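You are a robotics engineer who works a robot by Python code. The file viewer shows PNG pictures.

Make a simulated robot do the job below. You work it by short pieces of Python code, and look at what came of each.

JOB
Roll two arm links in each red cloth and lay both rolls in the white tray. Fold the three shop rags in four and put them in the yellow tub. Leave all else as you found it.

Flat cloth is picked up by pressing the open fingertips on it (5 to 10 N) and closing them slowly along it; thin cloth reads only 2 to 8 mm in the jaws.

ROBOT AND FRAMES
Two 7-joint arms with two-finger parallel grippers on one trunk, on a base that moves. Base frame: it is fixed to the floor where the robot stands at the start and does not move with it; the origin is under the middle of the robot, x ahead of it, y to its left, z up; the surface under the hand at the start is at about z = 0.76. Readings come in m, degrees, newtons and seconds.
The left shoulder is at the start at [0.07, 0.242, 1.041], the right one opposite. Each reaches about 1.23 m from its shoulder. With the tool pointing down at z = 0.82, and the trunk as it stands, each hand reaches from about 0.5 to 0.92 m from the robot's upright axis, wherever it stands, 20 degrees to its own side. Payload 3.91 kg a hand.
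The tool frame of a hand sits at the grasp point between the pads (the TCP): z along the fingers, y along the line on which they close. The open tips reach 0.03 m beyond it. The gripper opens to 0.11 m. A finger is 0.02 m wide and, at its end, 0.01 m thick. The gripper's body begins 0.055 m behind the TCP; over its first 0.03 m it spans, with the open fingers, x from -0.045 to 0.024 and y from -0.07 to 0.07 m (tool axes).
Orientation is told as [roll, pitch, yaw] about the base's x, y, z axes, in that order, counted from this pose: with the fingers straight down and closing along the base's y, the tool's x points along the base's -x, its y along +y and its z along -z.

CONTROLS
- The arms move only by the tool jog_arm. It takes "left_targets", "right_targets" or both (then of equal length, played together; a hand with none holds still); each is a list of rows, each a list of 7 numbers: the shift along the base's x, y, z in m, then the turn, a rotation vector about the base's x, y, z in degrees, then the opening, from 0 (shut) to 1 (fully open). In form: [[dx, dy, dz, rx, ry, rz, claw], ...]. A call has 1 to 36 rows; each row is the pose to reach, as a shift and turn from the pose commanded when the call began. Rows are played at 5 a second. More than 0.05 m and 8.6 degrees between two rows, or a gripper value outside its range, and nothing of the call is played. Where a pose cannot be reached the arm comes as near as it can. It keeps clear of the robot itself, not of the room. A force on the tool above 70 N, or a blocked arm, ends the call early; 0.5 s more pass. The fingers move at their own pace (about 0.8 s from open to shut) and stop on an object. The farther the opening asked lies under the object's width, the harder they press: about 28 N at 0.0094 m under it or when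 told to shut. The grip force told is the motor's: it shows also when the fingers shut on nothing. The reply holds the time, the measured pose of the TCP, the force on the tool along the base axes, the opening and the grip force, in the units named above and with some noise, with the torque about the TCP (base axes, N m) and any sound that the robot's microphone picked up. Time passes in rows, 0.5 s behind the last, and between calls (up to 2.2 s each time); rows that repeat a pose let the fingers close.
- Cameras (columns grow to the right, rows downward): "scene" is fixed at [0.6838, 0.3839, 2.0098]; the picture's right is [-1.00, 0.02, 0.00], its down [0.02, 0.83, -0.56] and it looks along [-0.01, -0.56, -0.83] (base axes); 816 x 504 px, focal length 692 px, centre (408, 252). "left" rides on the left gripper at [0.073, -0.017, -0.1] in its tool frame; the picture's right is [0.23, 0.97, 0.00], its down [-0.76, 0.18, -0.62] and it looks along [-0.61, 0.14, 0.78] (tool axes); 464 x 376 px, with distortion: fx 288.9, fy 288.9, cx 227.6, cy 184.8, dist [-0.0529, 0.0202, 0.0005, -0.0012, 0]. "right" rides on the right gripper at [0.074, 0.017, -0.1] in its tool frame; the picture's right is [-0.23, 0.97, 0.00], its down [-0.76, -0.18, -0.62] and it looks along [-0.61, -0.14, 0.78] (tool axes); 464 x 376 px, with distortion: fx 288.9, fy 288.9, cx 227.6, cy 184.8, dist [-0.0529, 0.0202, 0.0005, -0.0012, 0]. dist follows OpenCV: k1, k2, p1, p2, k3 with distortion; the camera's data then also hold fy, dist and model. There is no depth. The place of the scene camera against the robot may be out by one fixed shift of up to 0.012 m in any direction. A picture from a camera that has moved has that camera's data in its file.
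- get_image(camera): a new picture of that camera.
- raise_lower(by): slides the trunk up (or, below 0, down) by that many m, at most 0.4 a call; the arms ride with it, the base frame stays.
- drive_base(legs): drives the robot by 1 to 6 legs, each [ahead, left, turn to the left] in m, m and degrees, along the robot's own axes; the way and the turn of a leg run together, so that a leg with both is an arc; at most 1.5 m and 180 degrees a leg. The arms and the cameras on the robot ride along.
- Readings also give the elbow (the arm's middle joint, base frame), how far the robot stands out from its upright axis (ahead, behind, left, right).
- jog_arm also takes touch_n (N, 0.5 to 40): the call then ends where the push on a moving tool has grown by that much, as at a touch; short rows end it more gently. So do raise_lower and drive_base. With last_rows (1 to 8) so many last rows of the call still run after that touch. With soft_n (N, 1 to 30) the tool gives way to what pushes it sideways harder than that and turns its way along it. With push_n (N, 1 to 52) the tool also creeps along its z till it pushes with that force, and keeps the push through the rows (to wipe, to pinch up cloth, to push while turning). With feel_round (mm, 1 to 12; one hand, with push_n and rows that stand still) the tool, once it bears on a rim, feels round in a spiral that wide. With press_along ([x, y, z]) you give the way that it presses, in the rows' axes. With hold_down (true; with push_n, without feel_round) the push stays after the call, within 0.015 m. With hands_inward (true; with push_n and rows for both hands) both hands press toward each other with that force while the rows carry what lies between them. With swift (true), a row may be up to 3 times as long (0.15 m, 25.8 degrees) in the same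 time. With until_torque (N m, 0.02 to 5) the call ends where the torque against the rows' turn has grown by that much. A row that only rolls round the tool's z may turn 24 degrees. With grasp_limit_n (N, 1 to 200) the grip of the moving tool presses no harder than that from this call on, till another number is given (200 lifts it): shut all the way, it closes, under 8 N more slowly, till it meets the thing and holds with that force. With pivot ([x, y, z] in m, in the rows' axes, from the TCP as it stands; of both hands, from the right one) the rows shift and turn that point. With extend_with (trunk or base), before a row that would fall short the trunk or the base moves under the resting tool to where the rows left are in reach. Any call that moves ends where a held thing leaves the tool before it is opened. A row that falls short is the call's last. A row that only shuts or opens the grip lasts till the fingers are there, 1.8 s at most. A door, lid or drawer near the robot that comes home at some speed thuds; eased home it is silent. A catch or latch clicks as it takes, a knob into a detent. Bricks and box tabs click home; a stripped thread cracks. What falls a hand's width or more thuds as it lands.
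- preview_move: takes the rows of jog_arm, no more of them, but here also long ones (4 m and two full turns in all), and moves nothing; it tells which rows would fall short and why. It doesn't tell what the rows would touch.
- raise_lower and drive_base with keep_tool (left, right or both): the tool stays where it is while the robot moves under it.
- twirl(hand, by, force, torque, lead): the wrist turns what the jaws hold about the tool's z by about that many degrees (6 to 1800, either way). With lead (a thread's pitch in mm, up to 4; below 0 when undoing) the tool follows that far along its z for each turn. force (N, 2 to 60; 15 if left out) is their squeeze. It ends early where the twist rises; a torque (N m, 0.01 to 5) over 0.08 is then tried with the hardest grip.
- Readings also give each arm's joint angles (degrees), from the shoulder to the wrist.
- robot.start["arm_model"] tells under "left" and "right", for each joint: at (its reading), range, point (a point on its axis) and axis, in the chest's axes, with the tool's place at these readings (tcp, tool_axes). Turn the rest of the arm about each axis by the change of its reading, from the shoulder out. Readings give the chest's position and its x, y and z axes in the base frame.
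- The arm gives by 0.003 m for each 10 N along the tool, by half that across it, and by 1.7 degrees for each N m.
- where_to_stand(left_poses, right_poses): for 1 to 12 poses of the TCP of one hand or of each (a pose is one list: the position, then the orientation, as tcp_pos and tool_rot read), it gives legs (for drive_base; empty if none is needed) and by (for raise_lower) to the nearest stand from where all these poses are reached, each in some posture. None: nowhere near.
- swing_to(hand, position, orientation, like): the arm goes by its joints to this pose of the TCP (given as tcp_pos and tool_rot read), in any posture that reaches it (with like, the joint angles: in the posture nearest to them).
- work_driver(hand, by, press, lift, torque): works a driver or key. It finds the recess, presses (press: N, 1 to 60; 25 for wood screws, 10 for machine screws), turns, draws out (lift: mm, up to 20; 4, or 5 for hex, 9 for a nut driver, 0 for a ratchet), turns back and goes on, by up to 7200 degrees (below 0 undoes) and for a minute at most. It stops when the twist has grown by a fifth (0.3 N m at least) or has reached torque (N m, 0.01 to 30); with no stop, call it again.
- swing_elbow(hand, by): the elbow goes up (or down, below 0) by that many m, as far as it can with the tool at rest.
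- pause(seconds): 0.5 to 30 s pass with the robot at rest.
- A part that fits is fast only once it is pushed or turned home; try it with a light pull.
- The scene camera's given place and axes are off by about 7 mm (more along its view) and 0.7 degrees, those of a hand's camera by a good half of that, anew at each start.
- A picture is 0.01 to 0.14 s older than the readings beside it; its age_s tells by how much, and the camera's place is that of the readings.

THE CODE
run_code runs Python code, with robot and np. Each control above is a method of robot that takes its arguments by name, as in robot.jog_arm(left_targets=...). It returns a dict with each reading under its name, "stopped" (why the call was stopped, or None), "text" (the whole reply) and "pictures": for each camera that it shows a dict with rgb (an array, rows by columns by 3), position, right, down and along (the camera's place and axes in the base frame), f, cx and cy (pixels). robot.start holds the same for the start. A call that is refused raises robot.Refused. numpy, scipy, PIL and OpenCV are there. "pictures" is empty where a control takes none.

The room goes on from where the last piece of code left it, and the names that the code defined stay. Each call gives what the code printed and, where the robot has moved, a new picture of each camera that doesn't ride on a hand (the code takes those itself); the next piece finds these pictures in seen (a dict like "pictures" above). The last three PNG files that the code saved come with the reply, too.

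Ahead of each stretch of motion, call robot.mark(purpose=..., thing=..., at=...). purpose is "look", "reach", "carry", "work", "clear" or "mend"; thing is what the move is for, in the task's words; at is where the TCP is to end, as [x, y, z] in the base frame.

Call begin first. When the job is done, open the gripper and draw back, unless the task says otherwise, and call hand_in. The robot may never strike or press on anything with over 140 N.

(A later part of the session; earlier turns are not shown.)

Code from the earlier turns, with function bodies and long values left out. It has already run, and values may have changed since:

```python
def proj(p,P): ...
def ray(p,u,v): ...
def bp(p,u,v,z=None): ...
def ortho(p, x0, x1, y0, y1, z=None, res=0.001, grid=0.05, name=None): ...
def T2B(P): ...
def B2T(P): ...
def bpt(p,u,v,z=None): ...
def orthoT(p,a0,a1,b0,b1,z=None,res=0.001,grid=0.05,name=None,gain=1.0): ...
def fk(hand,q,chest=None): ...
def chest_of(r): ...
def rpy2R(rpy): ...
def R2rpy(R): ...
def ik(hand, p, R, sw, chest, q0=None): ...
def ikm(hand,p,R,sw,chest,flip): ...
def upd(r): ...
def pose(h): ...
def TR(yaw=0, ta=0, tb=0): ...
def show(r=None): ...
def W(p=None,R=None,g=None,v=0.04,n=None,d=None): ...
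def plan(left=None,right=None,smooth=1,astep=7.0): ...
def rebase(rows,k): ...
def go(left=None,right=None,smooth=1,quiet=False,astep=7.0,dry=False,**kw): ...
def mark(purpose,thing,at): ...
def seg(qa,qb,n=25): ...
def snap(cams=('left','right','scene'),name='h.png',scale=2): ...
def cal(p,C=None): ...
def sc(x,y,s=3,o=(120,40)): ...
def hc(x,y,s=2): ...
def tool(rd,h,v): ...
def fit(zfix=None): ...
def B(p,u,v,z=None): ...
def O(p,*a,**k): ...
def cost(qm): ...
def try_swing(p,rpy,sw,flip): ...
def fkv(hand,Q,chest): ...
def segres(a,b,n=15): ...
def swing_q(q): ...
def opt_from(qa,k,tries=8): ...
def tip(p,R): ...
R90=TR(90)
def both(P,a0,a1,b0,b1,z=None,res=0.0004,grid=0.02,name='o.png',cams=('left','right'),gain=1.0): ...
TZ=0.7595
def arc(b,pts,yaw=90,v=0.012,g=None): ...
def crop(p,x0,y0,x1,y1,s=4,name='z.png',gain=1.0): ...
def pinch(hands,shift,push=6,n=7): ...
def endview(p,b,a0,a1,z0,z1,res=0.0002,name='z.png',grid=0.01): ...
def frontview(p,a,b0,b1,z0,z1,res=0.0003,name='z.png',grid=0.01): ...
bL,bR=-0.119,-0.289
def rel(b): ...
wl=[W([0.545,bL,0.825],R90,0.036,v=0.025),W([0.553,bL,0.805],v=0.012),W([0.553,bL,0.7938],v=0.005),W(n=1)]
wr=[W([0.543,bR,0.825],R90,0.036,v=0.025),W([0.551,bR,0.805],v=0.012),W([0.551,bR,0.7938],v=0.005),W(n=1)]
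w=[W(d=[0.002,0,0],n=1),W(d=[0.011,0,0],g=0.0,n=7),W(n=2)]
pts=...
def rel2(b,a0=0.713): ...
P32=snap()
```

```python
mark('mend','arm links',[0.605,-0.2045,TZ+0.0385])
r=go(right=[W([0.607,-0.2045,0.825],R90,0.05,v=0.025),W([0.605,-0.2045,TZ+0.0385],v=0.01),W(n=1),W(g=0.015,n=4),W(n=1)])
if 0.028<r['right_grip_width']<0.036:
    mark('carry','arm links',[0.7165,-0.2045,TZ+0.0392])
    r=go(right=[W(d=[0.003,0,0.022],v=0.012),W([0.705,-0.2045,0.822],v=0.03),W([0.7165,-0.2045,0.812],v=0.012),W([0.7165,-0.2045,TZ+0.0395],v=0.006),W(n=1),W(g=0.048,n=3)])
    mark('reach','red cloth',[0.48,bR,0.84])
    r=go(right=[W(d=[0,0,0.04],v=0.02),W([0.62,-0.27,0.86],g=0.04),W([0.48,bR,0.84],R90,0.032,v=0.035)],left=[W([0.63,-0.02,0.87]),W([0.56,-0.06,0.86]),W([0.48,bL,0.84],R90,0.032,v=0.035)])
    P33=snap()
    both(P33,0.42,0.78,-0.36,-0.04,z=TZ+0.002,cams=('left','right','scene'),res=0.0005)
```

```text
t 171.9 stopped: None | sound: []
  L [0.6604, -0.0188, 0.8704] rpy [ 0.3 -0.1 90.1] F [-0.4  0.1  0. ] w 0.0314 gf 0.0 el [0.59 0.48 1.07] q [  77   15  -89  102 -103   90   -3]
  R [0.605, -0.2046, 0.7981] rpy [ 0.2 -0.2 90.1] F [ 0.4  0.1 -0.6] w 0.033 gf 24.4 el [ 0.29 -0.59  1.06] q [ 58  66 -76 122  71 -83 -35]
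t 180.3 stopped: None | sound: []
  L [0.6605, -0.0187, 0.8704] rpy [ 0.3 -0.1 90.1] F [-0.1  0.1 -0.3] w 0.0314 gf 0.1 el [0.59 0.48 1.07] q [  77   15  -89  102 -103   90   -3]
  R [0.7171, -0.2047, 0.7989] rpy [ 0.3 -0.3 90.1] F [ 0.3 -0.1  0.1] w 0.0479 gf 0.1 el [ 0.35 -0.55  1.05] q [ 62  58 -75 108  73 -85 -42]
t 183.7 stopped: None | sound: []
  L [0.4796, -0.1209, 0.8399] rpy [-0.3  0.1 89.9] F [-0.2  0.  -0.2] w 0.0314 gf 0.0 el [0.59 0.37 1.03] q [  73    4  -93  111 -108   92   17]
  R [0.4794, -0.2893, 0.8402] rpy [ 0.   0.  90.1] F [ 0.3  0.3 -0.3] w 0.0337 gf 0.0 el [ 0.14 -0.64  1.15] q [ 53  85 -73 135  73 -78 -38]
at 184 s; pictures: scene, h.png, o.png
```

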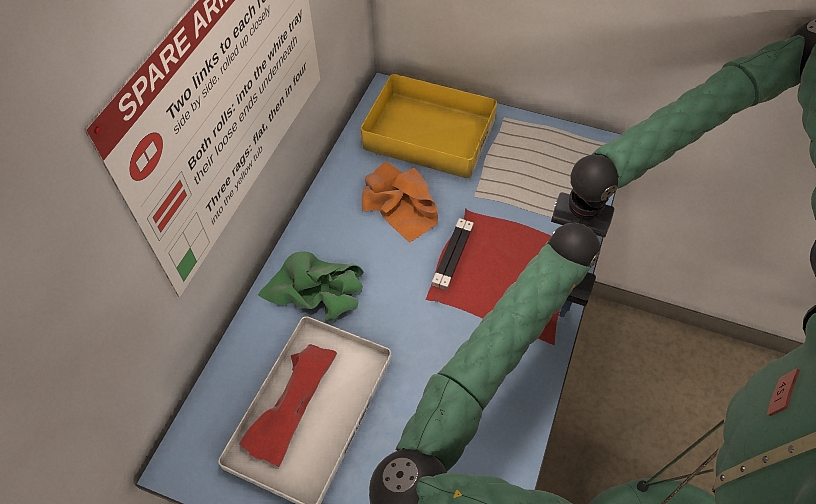

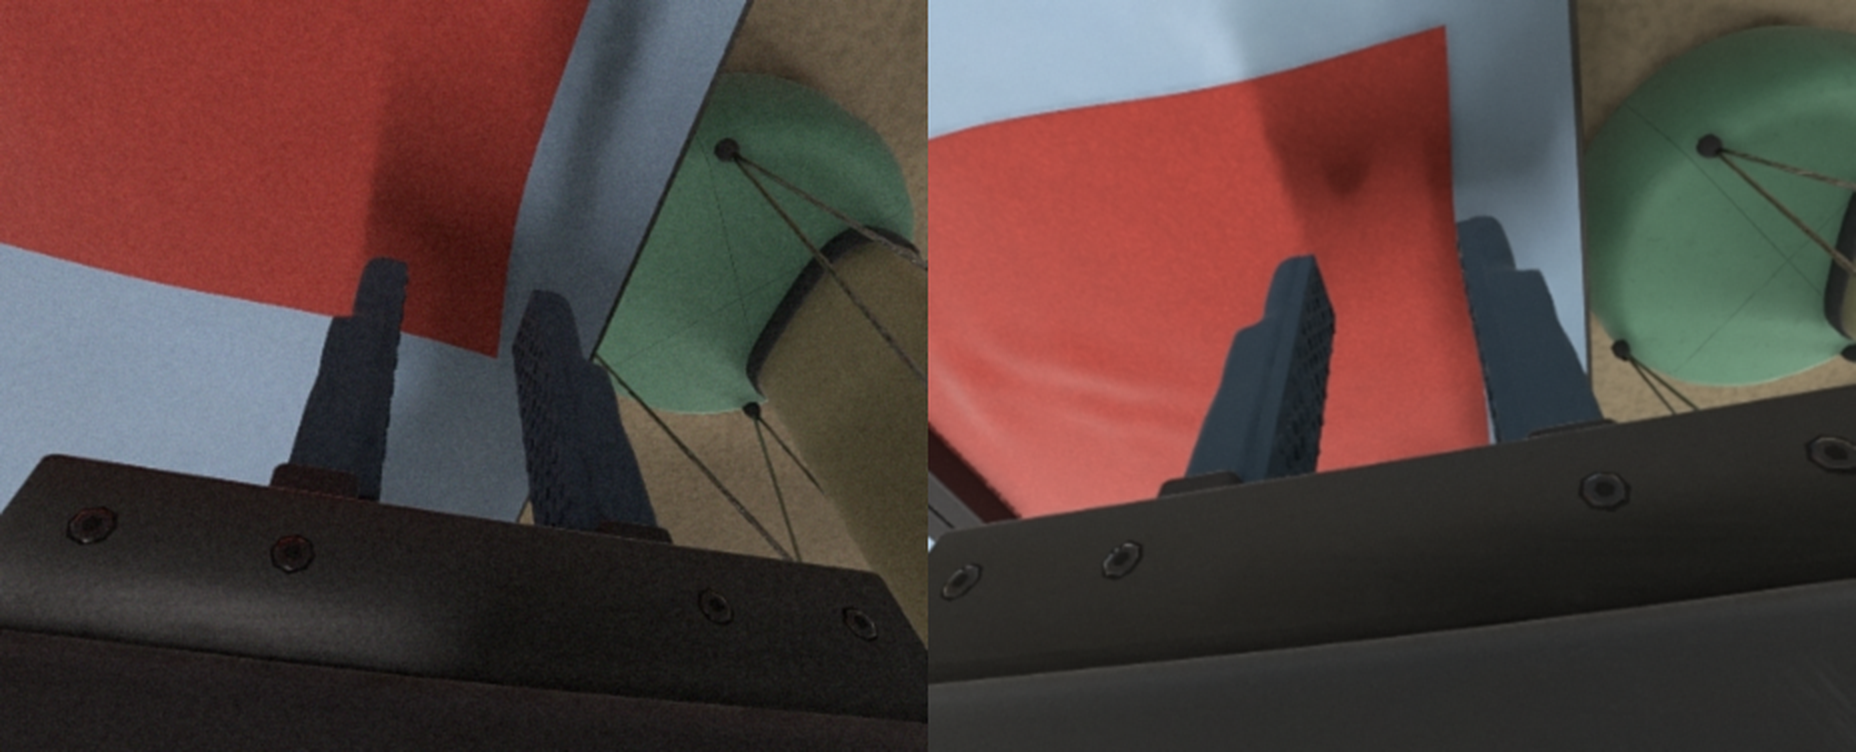

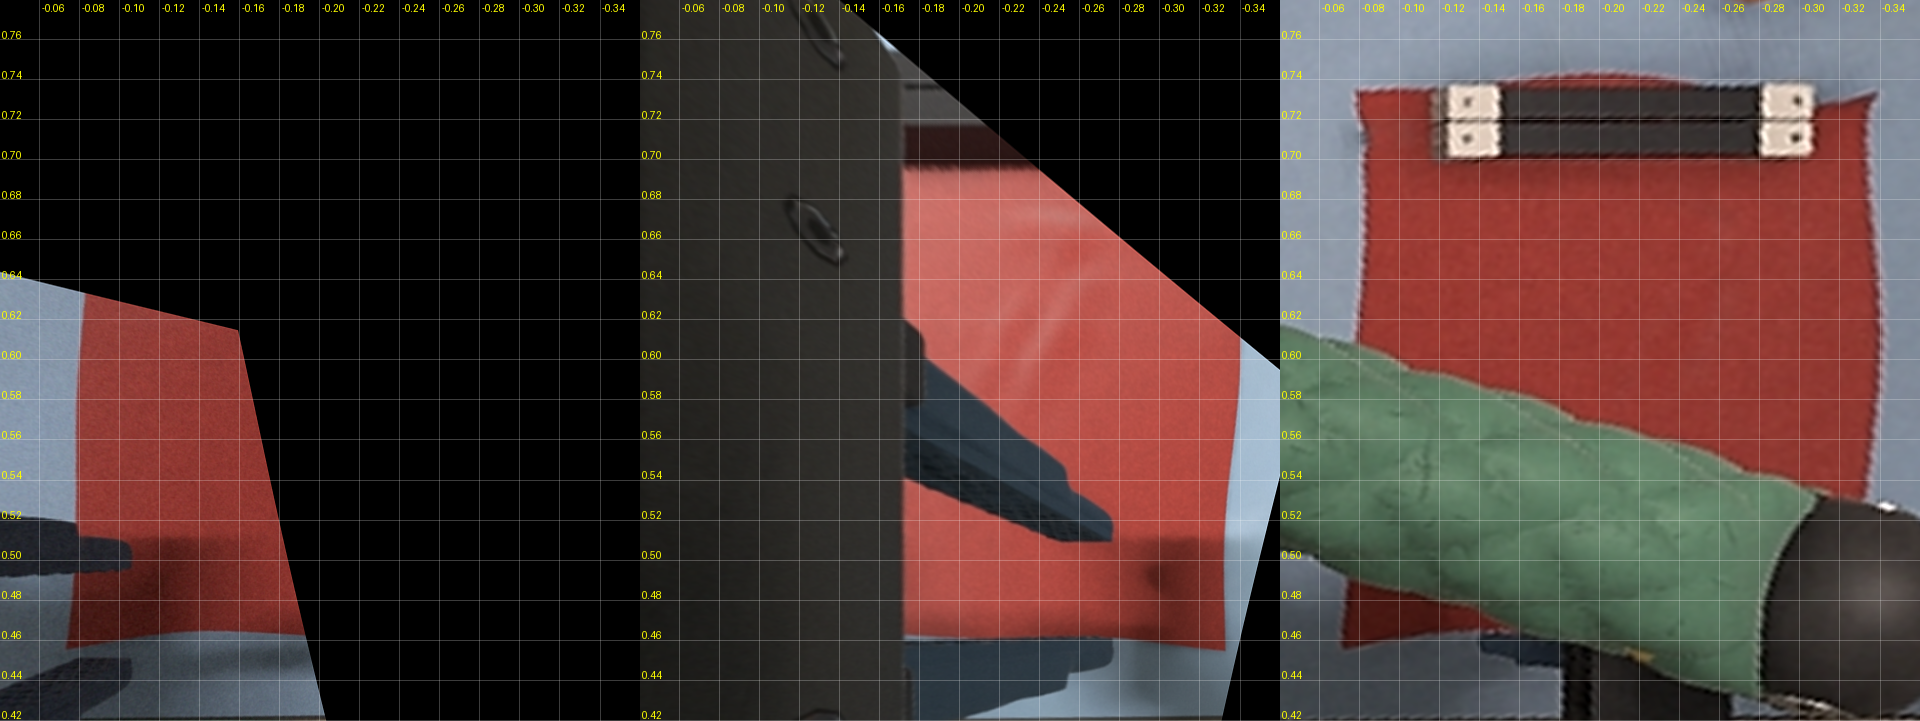

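```python
mark('reach','red cloth',[0.4815,bR,0.792])
r=go(left=[W([0.484,bL,0.7932],R90,v=0.012)],right=[W([0.4815,bR,0.7932],R90,v=0.012)],quiet=True)
mark('work','red cloth',[0.496,bR,0.792])
r=pinch(('left','right'),[0.0145,0,0])
P34=snap(name='h0.png')
if min(r['left_grip_width'],r['right_grip_width'])>0.0008:
    pts=[(0.507,0.035,0),(0.537,0.09,-2),(0.586,0.14,-5),(0.645,0.171,-8),(0.71,0.179,-11),(0.775,0.164,-14),(0.83,0.124,-17),(0.862,0.08,-19),(0.873,0.054,-20)]
    mark('work','red cloth',tip([0.873,bR,TZ+0.054],TR(90,-20)))
    go(left=arc(bL,pts,v=0.025),right=arc(bR,pts,v=0.025),dry=True)
    r=go(left=arc(bL,pts,v=0.025),right=arc(bR,pts,v=0.025))
    P35=snap()
    crop(P35['scene'],320,130,560,350)
```

```text
t 187.9 stopped: None | sound: []
  L [0.4983, -0.1192, 0.7915] rpy [ 0.2 -0.3 89.9] F [-1.4  0.1  6.2] w 0.002 gf 20.3 el [0.58 0.38 1.01] q [  71    4  -96  107 -111   89   14]
  R [0.4963, -0.2887, 0.7916] rpy [ 0.   0.2 90. ] F [-0.5  0.4  6.7] w 0.0056 gf 25.7 el [ 0.16 -0.64  1.12] q [ 50  81 -75 131  68 -76 -38]
26 rows; every row is in reach
t 193.6 stopped: None | sound: []
  L [0.8837, -0.1187, 0.8395] rpy [19.7  0.3 90.1] F [-0.4 -0.1  0.1] w 0.0017 gf 28.0 el [0.58 0.24 1.08] q [ 78 -11 -85  38 -89  97 -41]
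  R [0.883, -0.2888, 0.8392] rpy [19.6  0.2 89.6] F [ 0.3  0.4 -0.1] w 0.0053 gf 24.6 el [ 0.47 -0.46  1.07] q [  72   44  -76   70   85 -104  -64]
at 194 s; pictures: scene, h0.png, h.png, z.png
```

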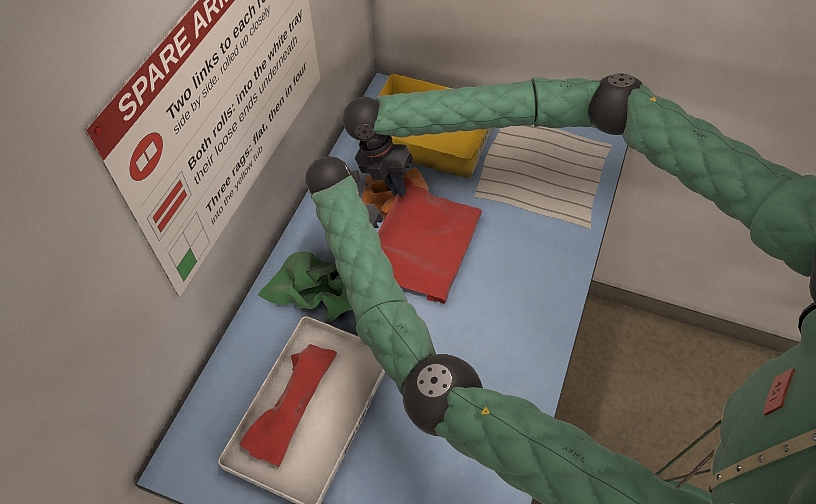

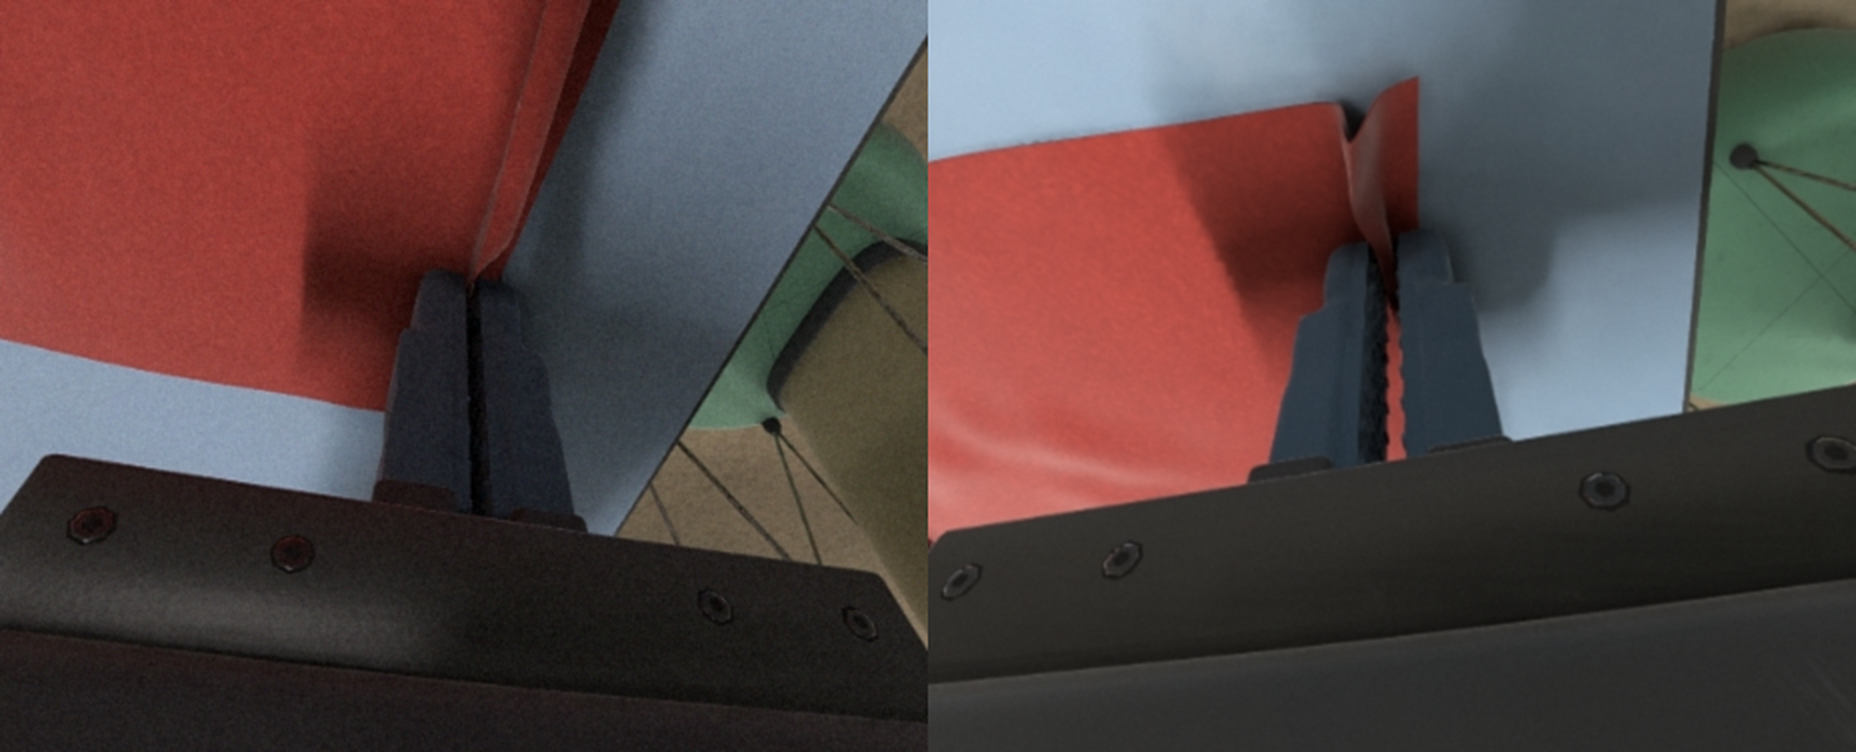

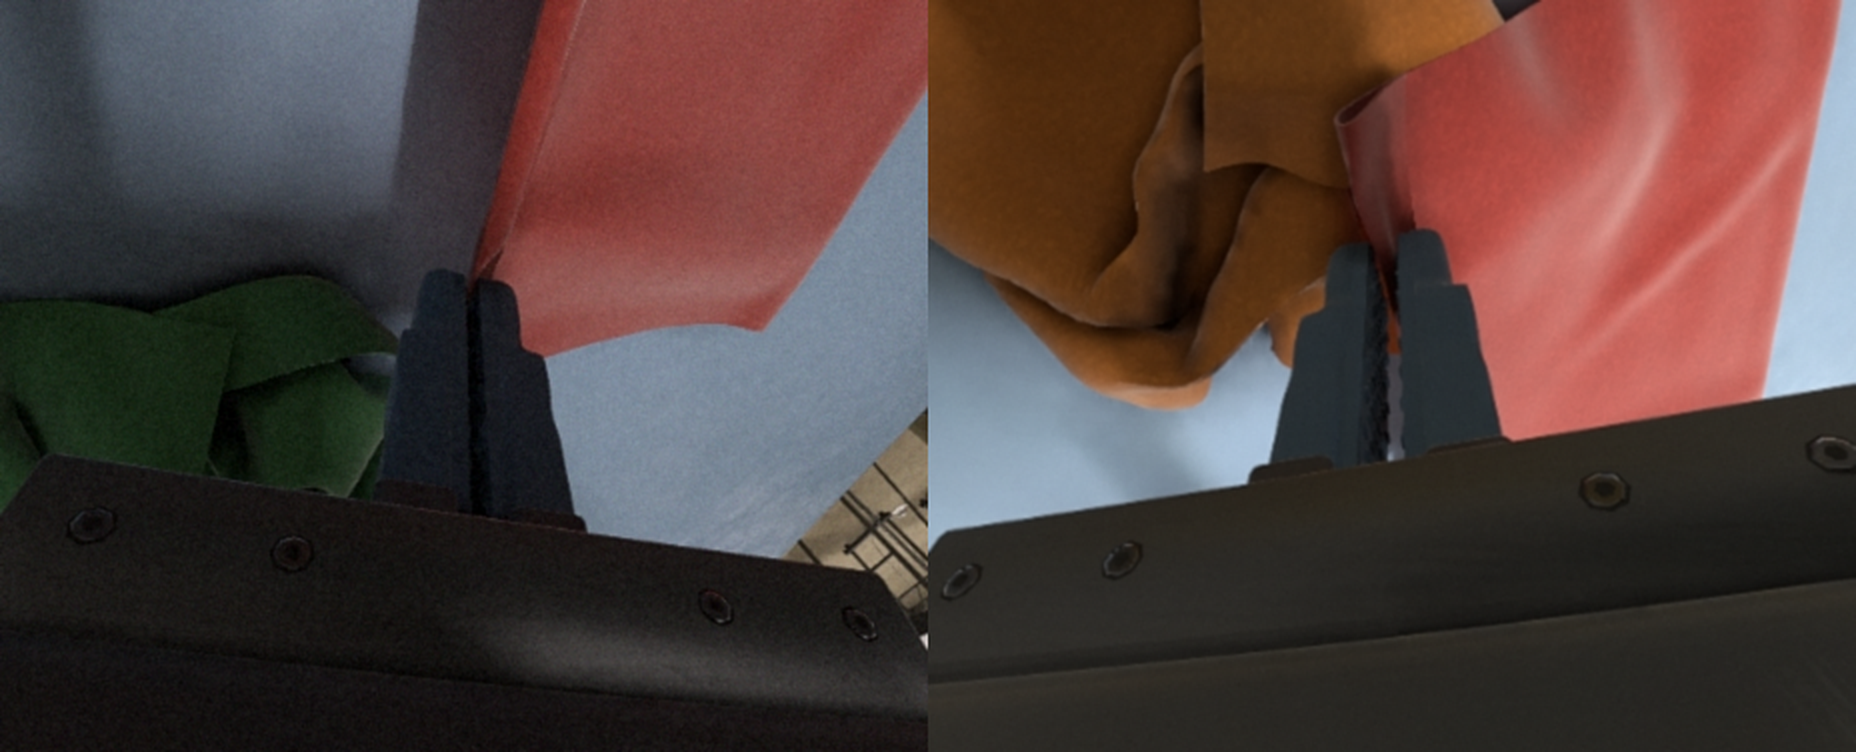

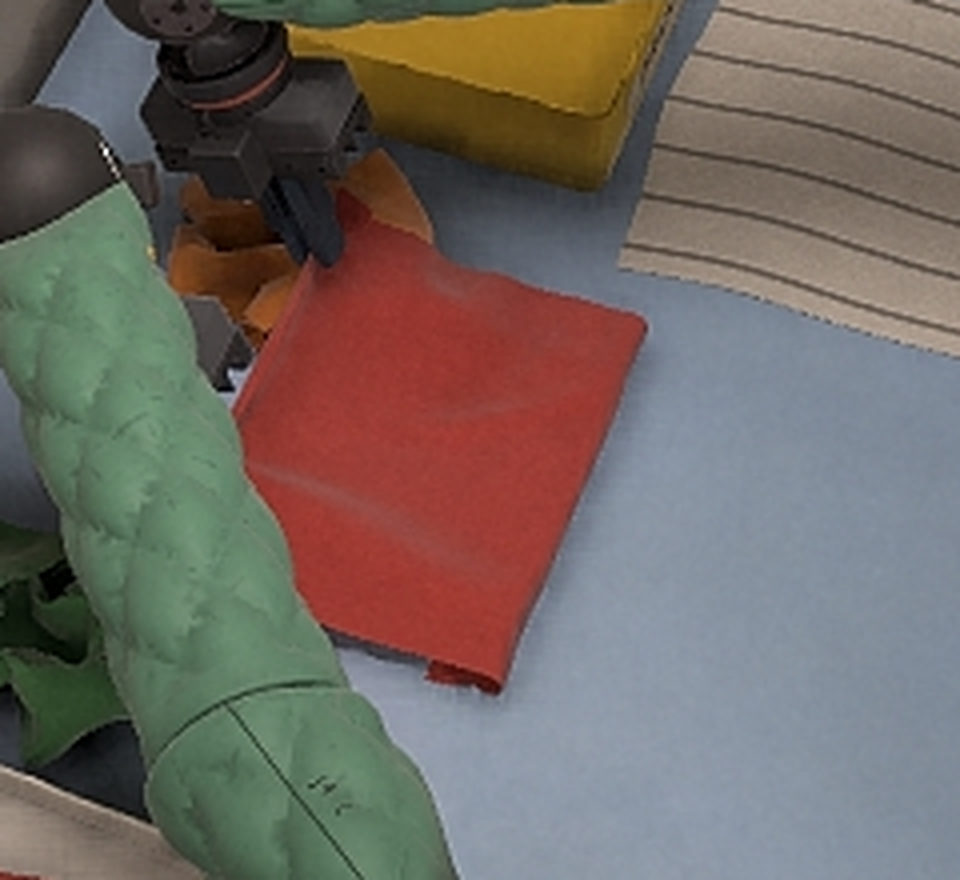

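```python
mark('reach','roll',[0.716,-0.2045,0.86])
wl=[W(g=0.03,n=3),W(d=[0.012,0,0.03],v=0.02),W([0.82,-0.14,0.885],TR(90,-8),0.05,v=0.03),W([0.716,-0.2045,0.86],R90,0.062,v=0.03)]
wr=[W(g=0.03,n=3),W(d=[0.012,0,0.03],v=0.02),W([0.87,-0.33,0.90],TR(90,-8,4),0.034),W([0.80,-0.39,0.92],TR(90,0,10),0.034)]
go(left=wl,right=wr,dry=True)
r=go(left=wl,right=wr)
P36=snap()
both(P36,0.64,0.92,-0.36,-0.04,z=TZ+0.015,cams=('left','right'),res=0.0004)
```

```text
14 rows; every row is in reach
t 197.6 stopped: None | sound: []
  L [0.7169, -0.2044, 0.8599] rpy [ 0.4 -0.2 90.2] F [-0.2 -0.1  0. ] w 0.0617 gf 0.1 el [0.59 0.29 1.08] q [  78   -5  -90   75 -102   88   -9]
  R [0.8008, -0.3896, 0.9201] rpy [ 0.4 -9.9 90.2] F [0.2 0.1 0.4] w 0.0333 gf 0.1 el [ 0.32 -0.58  1.1 ] q [ 67  64 -66  90  89 -89 -67]
at 198 s; pictures: scene, h.png, o.png
```

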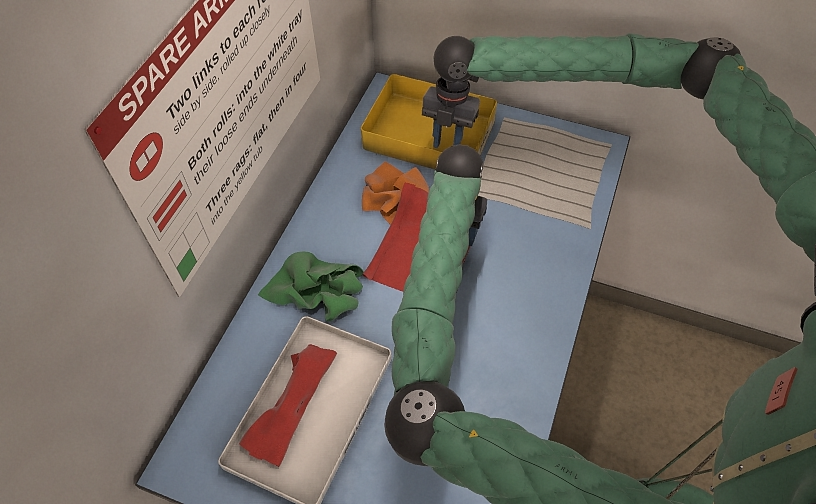

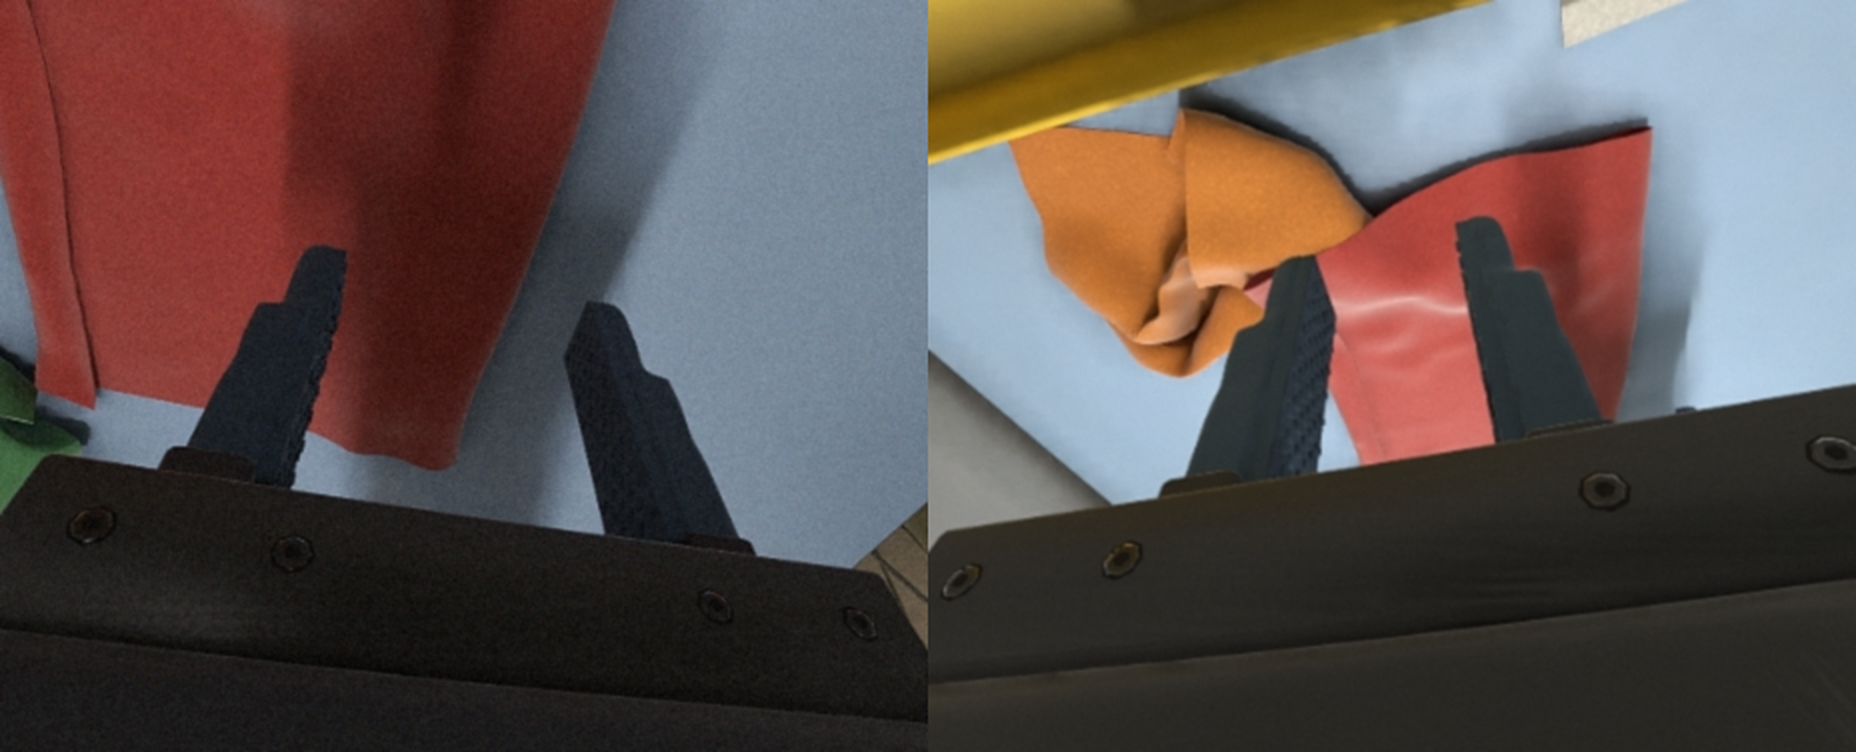

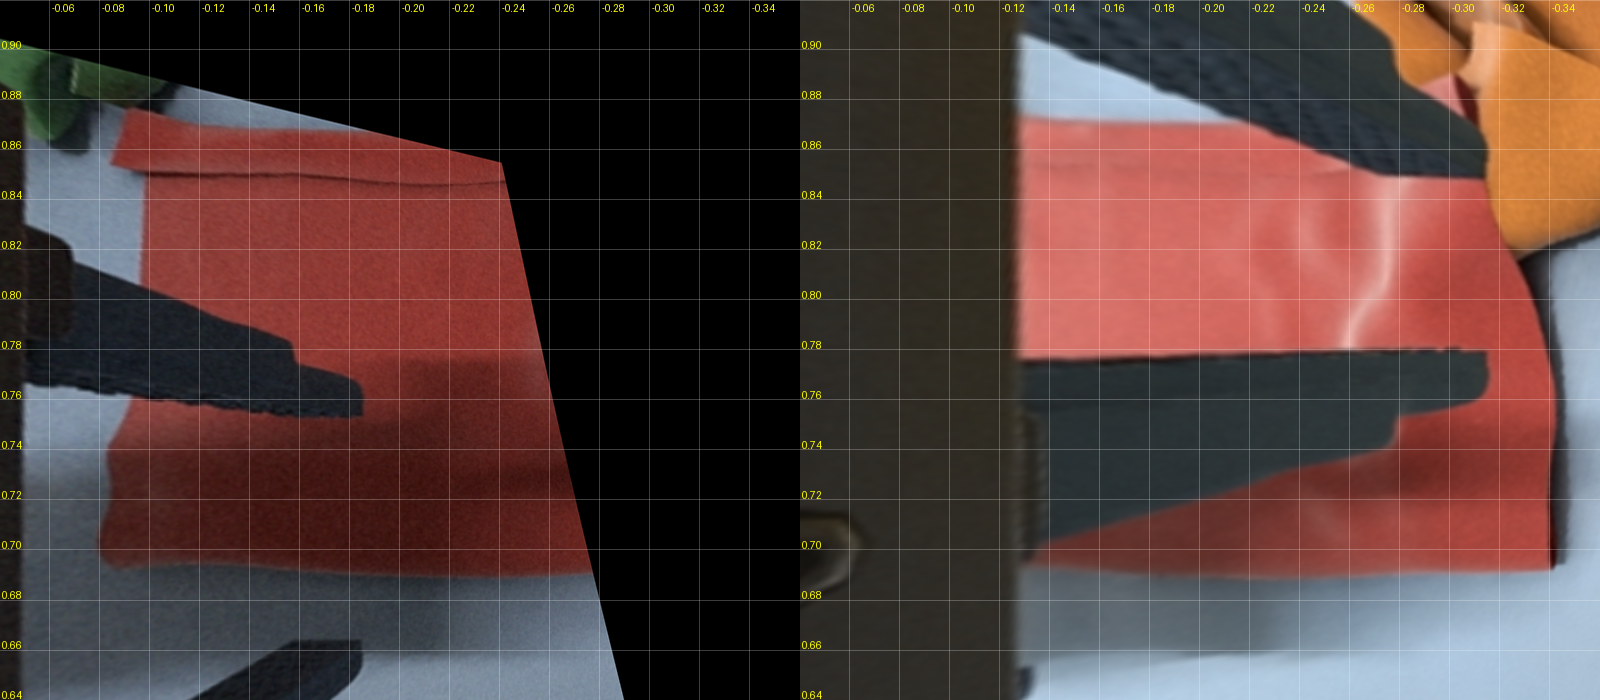

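```python
mark('reach','roll',[0.714,-0.2045,TZ+0.038])
r=go(left=[W([0.714,-0.2045,0.825],R90,0.056,v=0.025),W([0.714,-0.2045,TZ+0.038],v=0.008),W(n=1),W(g=0.018,n=6),W(n=2)])
P37=snap(name='h0.png')
if 0.03<r['left_grip_width']<0.04:
    mark('work','roll',[0.47,-0.05,0.975])
    wl=[W([0.72,-0.2045,0.85],v=0.018),W([0.72,-0.195,0.93],v=0.025),W([0.66,-0.15,0.98],v=0.025),W([0.53,-0.07,0.98],v=0.025),W([0.47,-0.05,0.975],v=0.015)]
    wr=[W(),W(),W([0.76,-0.38,0.92]),W([0.65,-0.345,0.91],TR(90,0,18),0.06),W([0.60,-0.33,0.90],TR(90,0,24),0.09)]
    go(left=wl,right=wr,dry=True)
    r=go(left=wl,right=wr)
    P38=snap()
    crop(P38['scene'],400,200,640,420)
```

```text
t 206.8 stopped: None | sound: []
  L [0.7124, -0.2046, 0.8007] rpy [ 0.2  0.3 90. ] F [-2.6  0.1  7.1] w 0.0356 gf 21.5 el [0.58 0.29 1.05] q [  75   -6  -92   74 -104   84  -10]
  R [0.8005, -0.3901, 0.9202] rpy [ 0.5 -9.9 90.3] F [ 0.2 -0.  -0.1] w 0.0333 gf 0.0 el [ 0.32 -0.58  1.1 ] q [ 67  64 -66  90  89 -89 -67]
24 rows; every row is in reach
t 208.3 stopped: stopped in row 4 (left hand): the held thing left the tool; the commanded pose is now the measured one | sound: []
  L [0.7196, -0.2026, 0.8527] rpy [-0.2  0.1 90. ] F [-0.4  0.2  0. ] w 0.0178 gf 0.2 el [0.59 0.29 1.08] q [  78   -5  -90   75 -102   87   -9]
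  R [0.8002, -0.3901, 0.9206] rpy [ 0.4 -9.9 90.2] F [ 0.  -0.1 -0.1] w 0.0333 gf 0.1 el [ 0.32 -0.58  1.1 ] q [ 67  64 -66  90  89 -89 -67]
at 208 s; pictures: scene, h0.png, h.png, z.png
```

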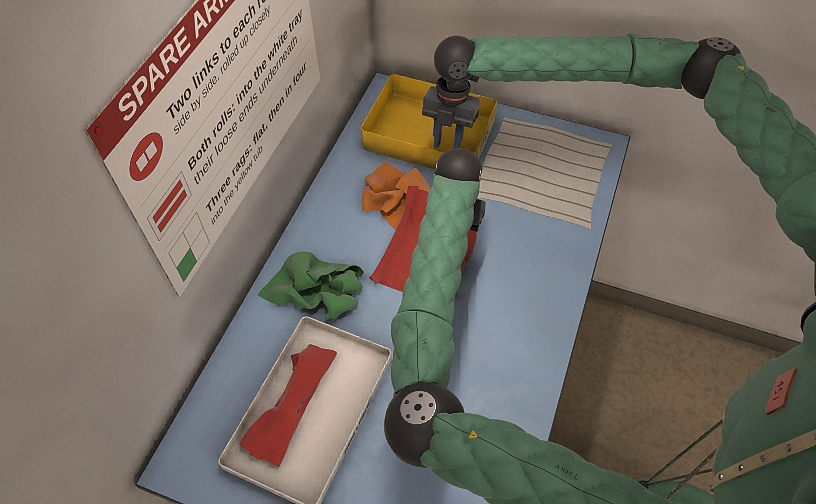

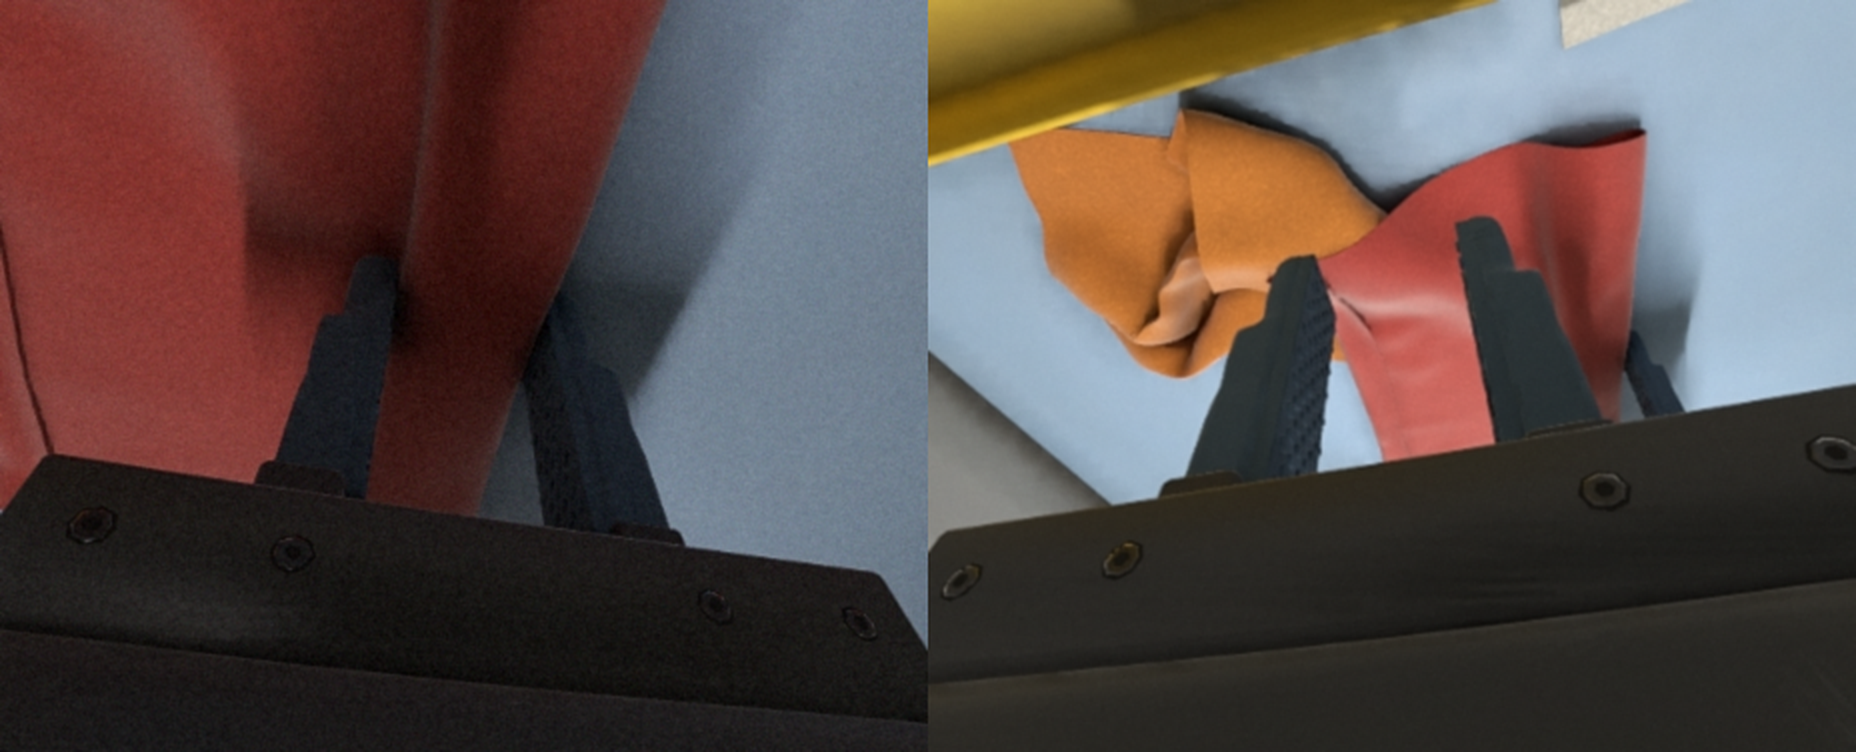

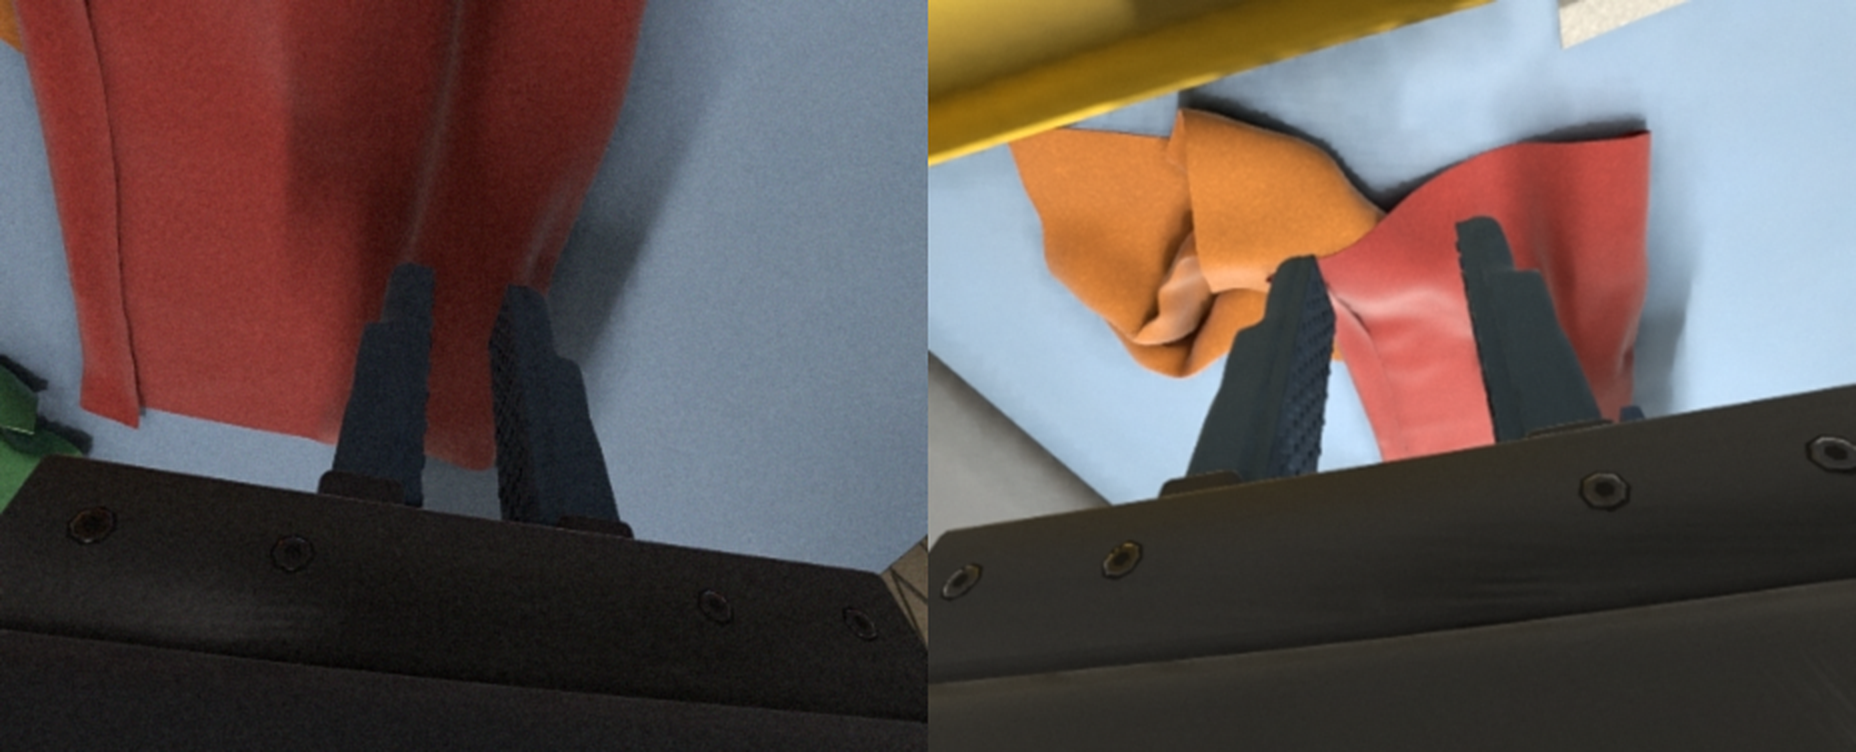

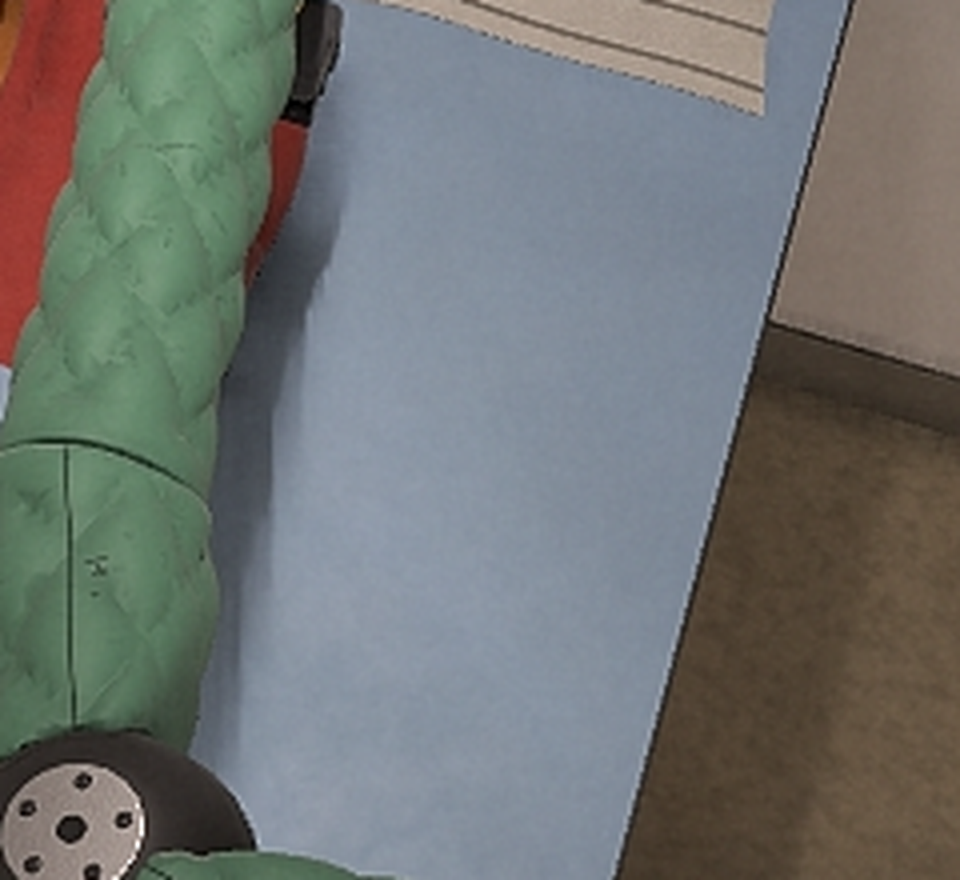

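```python
both(P38,0.64,0.92,-0.36,-0.04,z=TZ+0.018,cams=('left','right'),res=0.0004,gain=1.5)
crop(P38['left'],120,0,380,260,s=5,name='l.png',gain=2.2)
crop(P38['right'],220,40,400,230,s=6,name='r.png',gain=1.0)
```

```text
at 208 s; pictures: o.png, l.png, r.png
```

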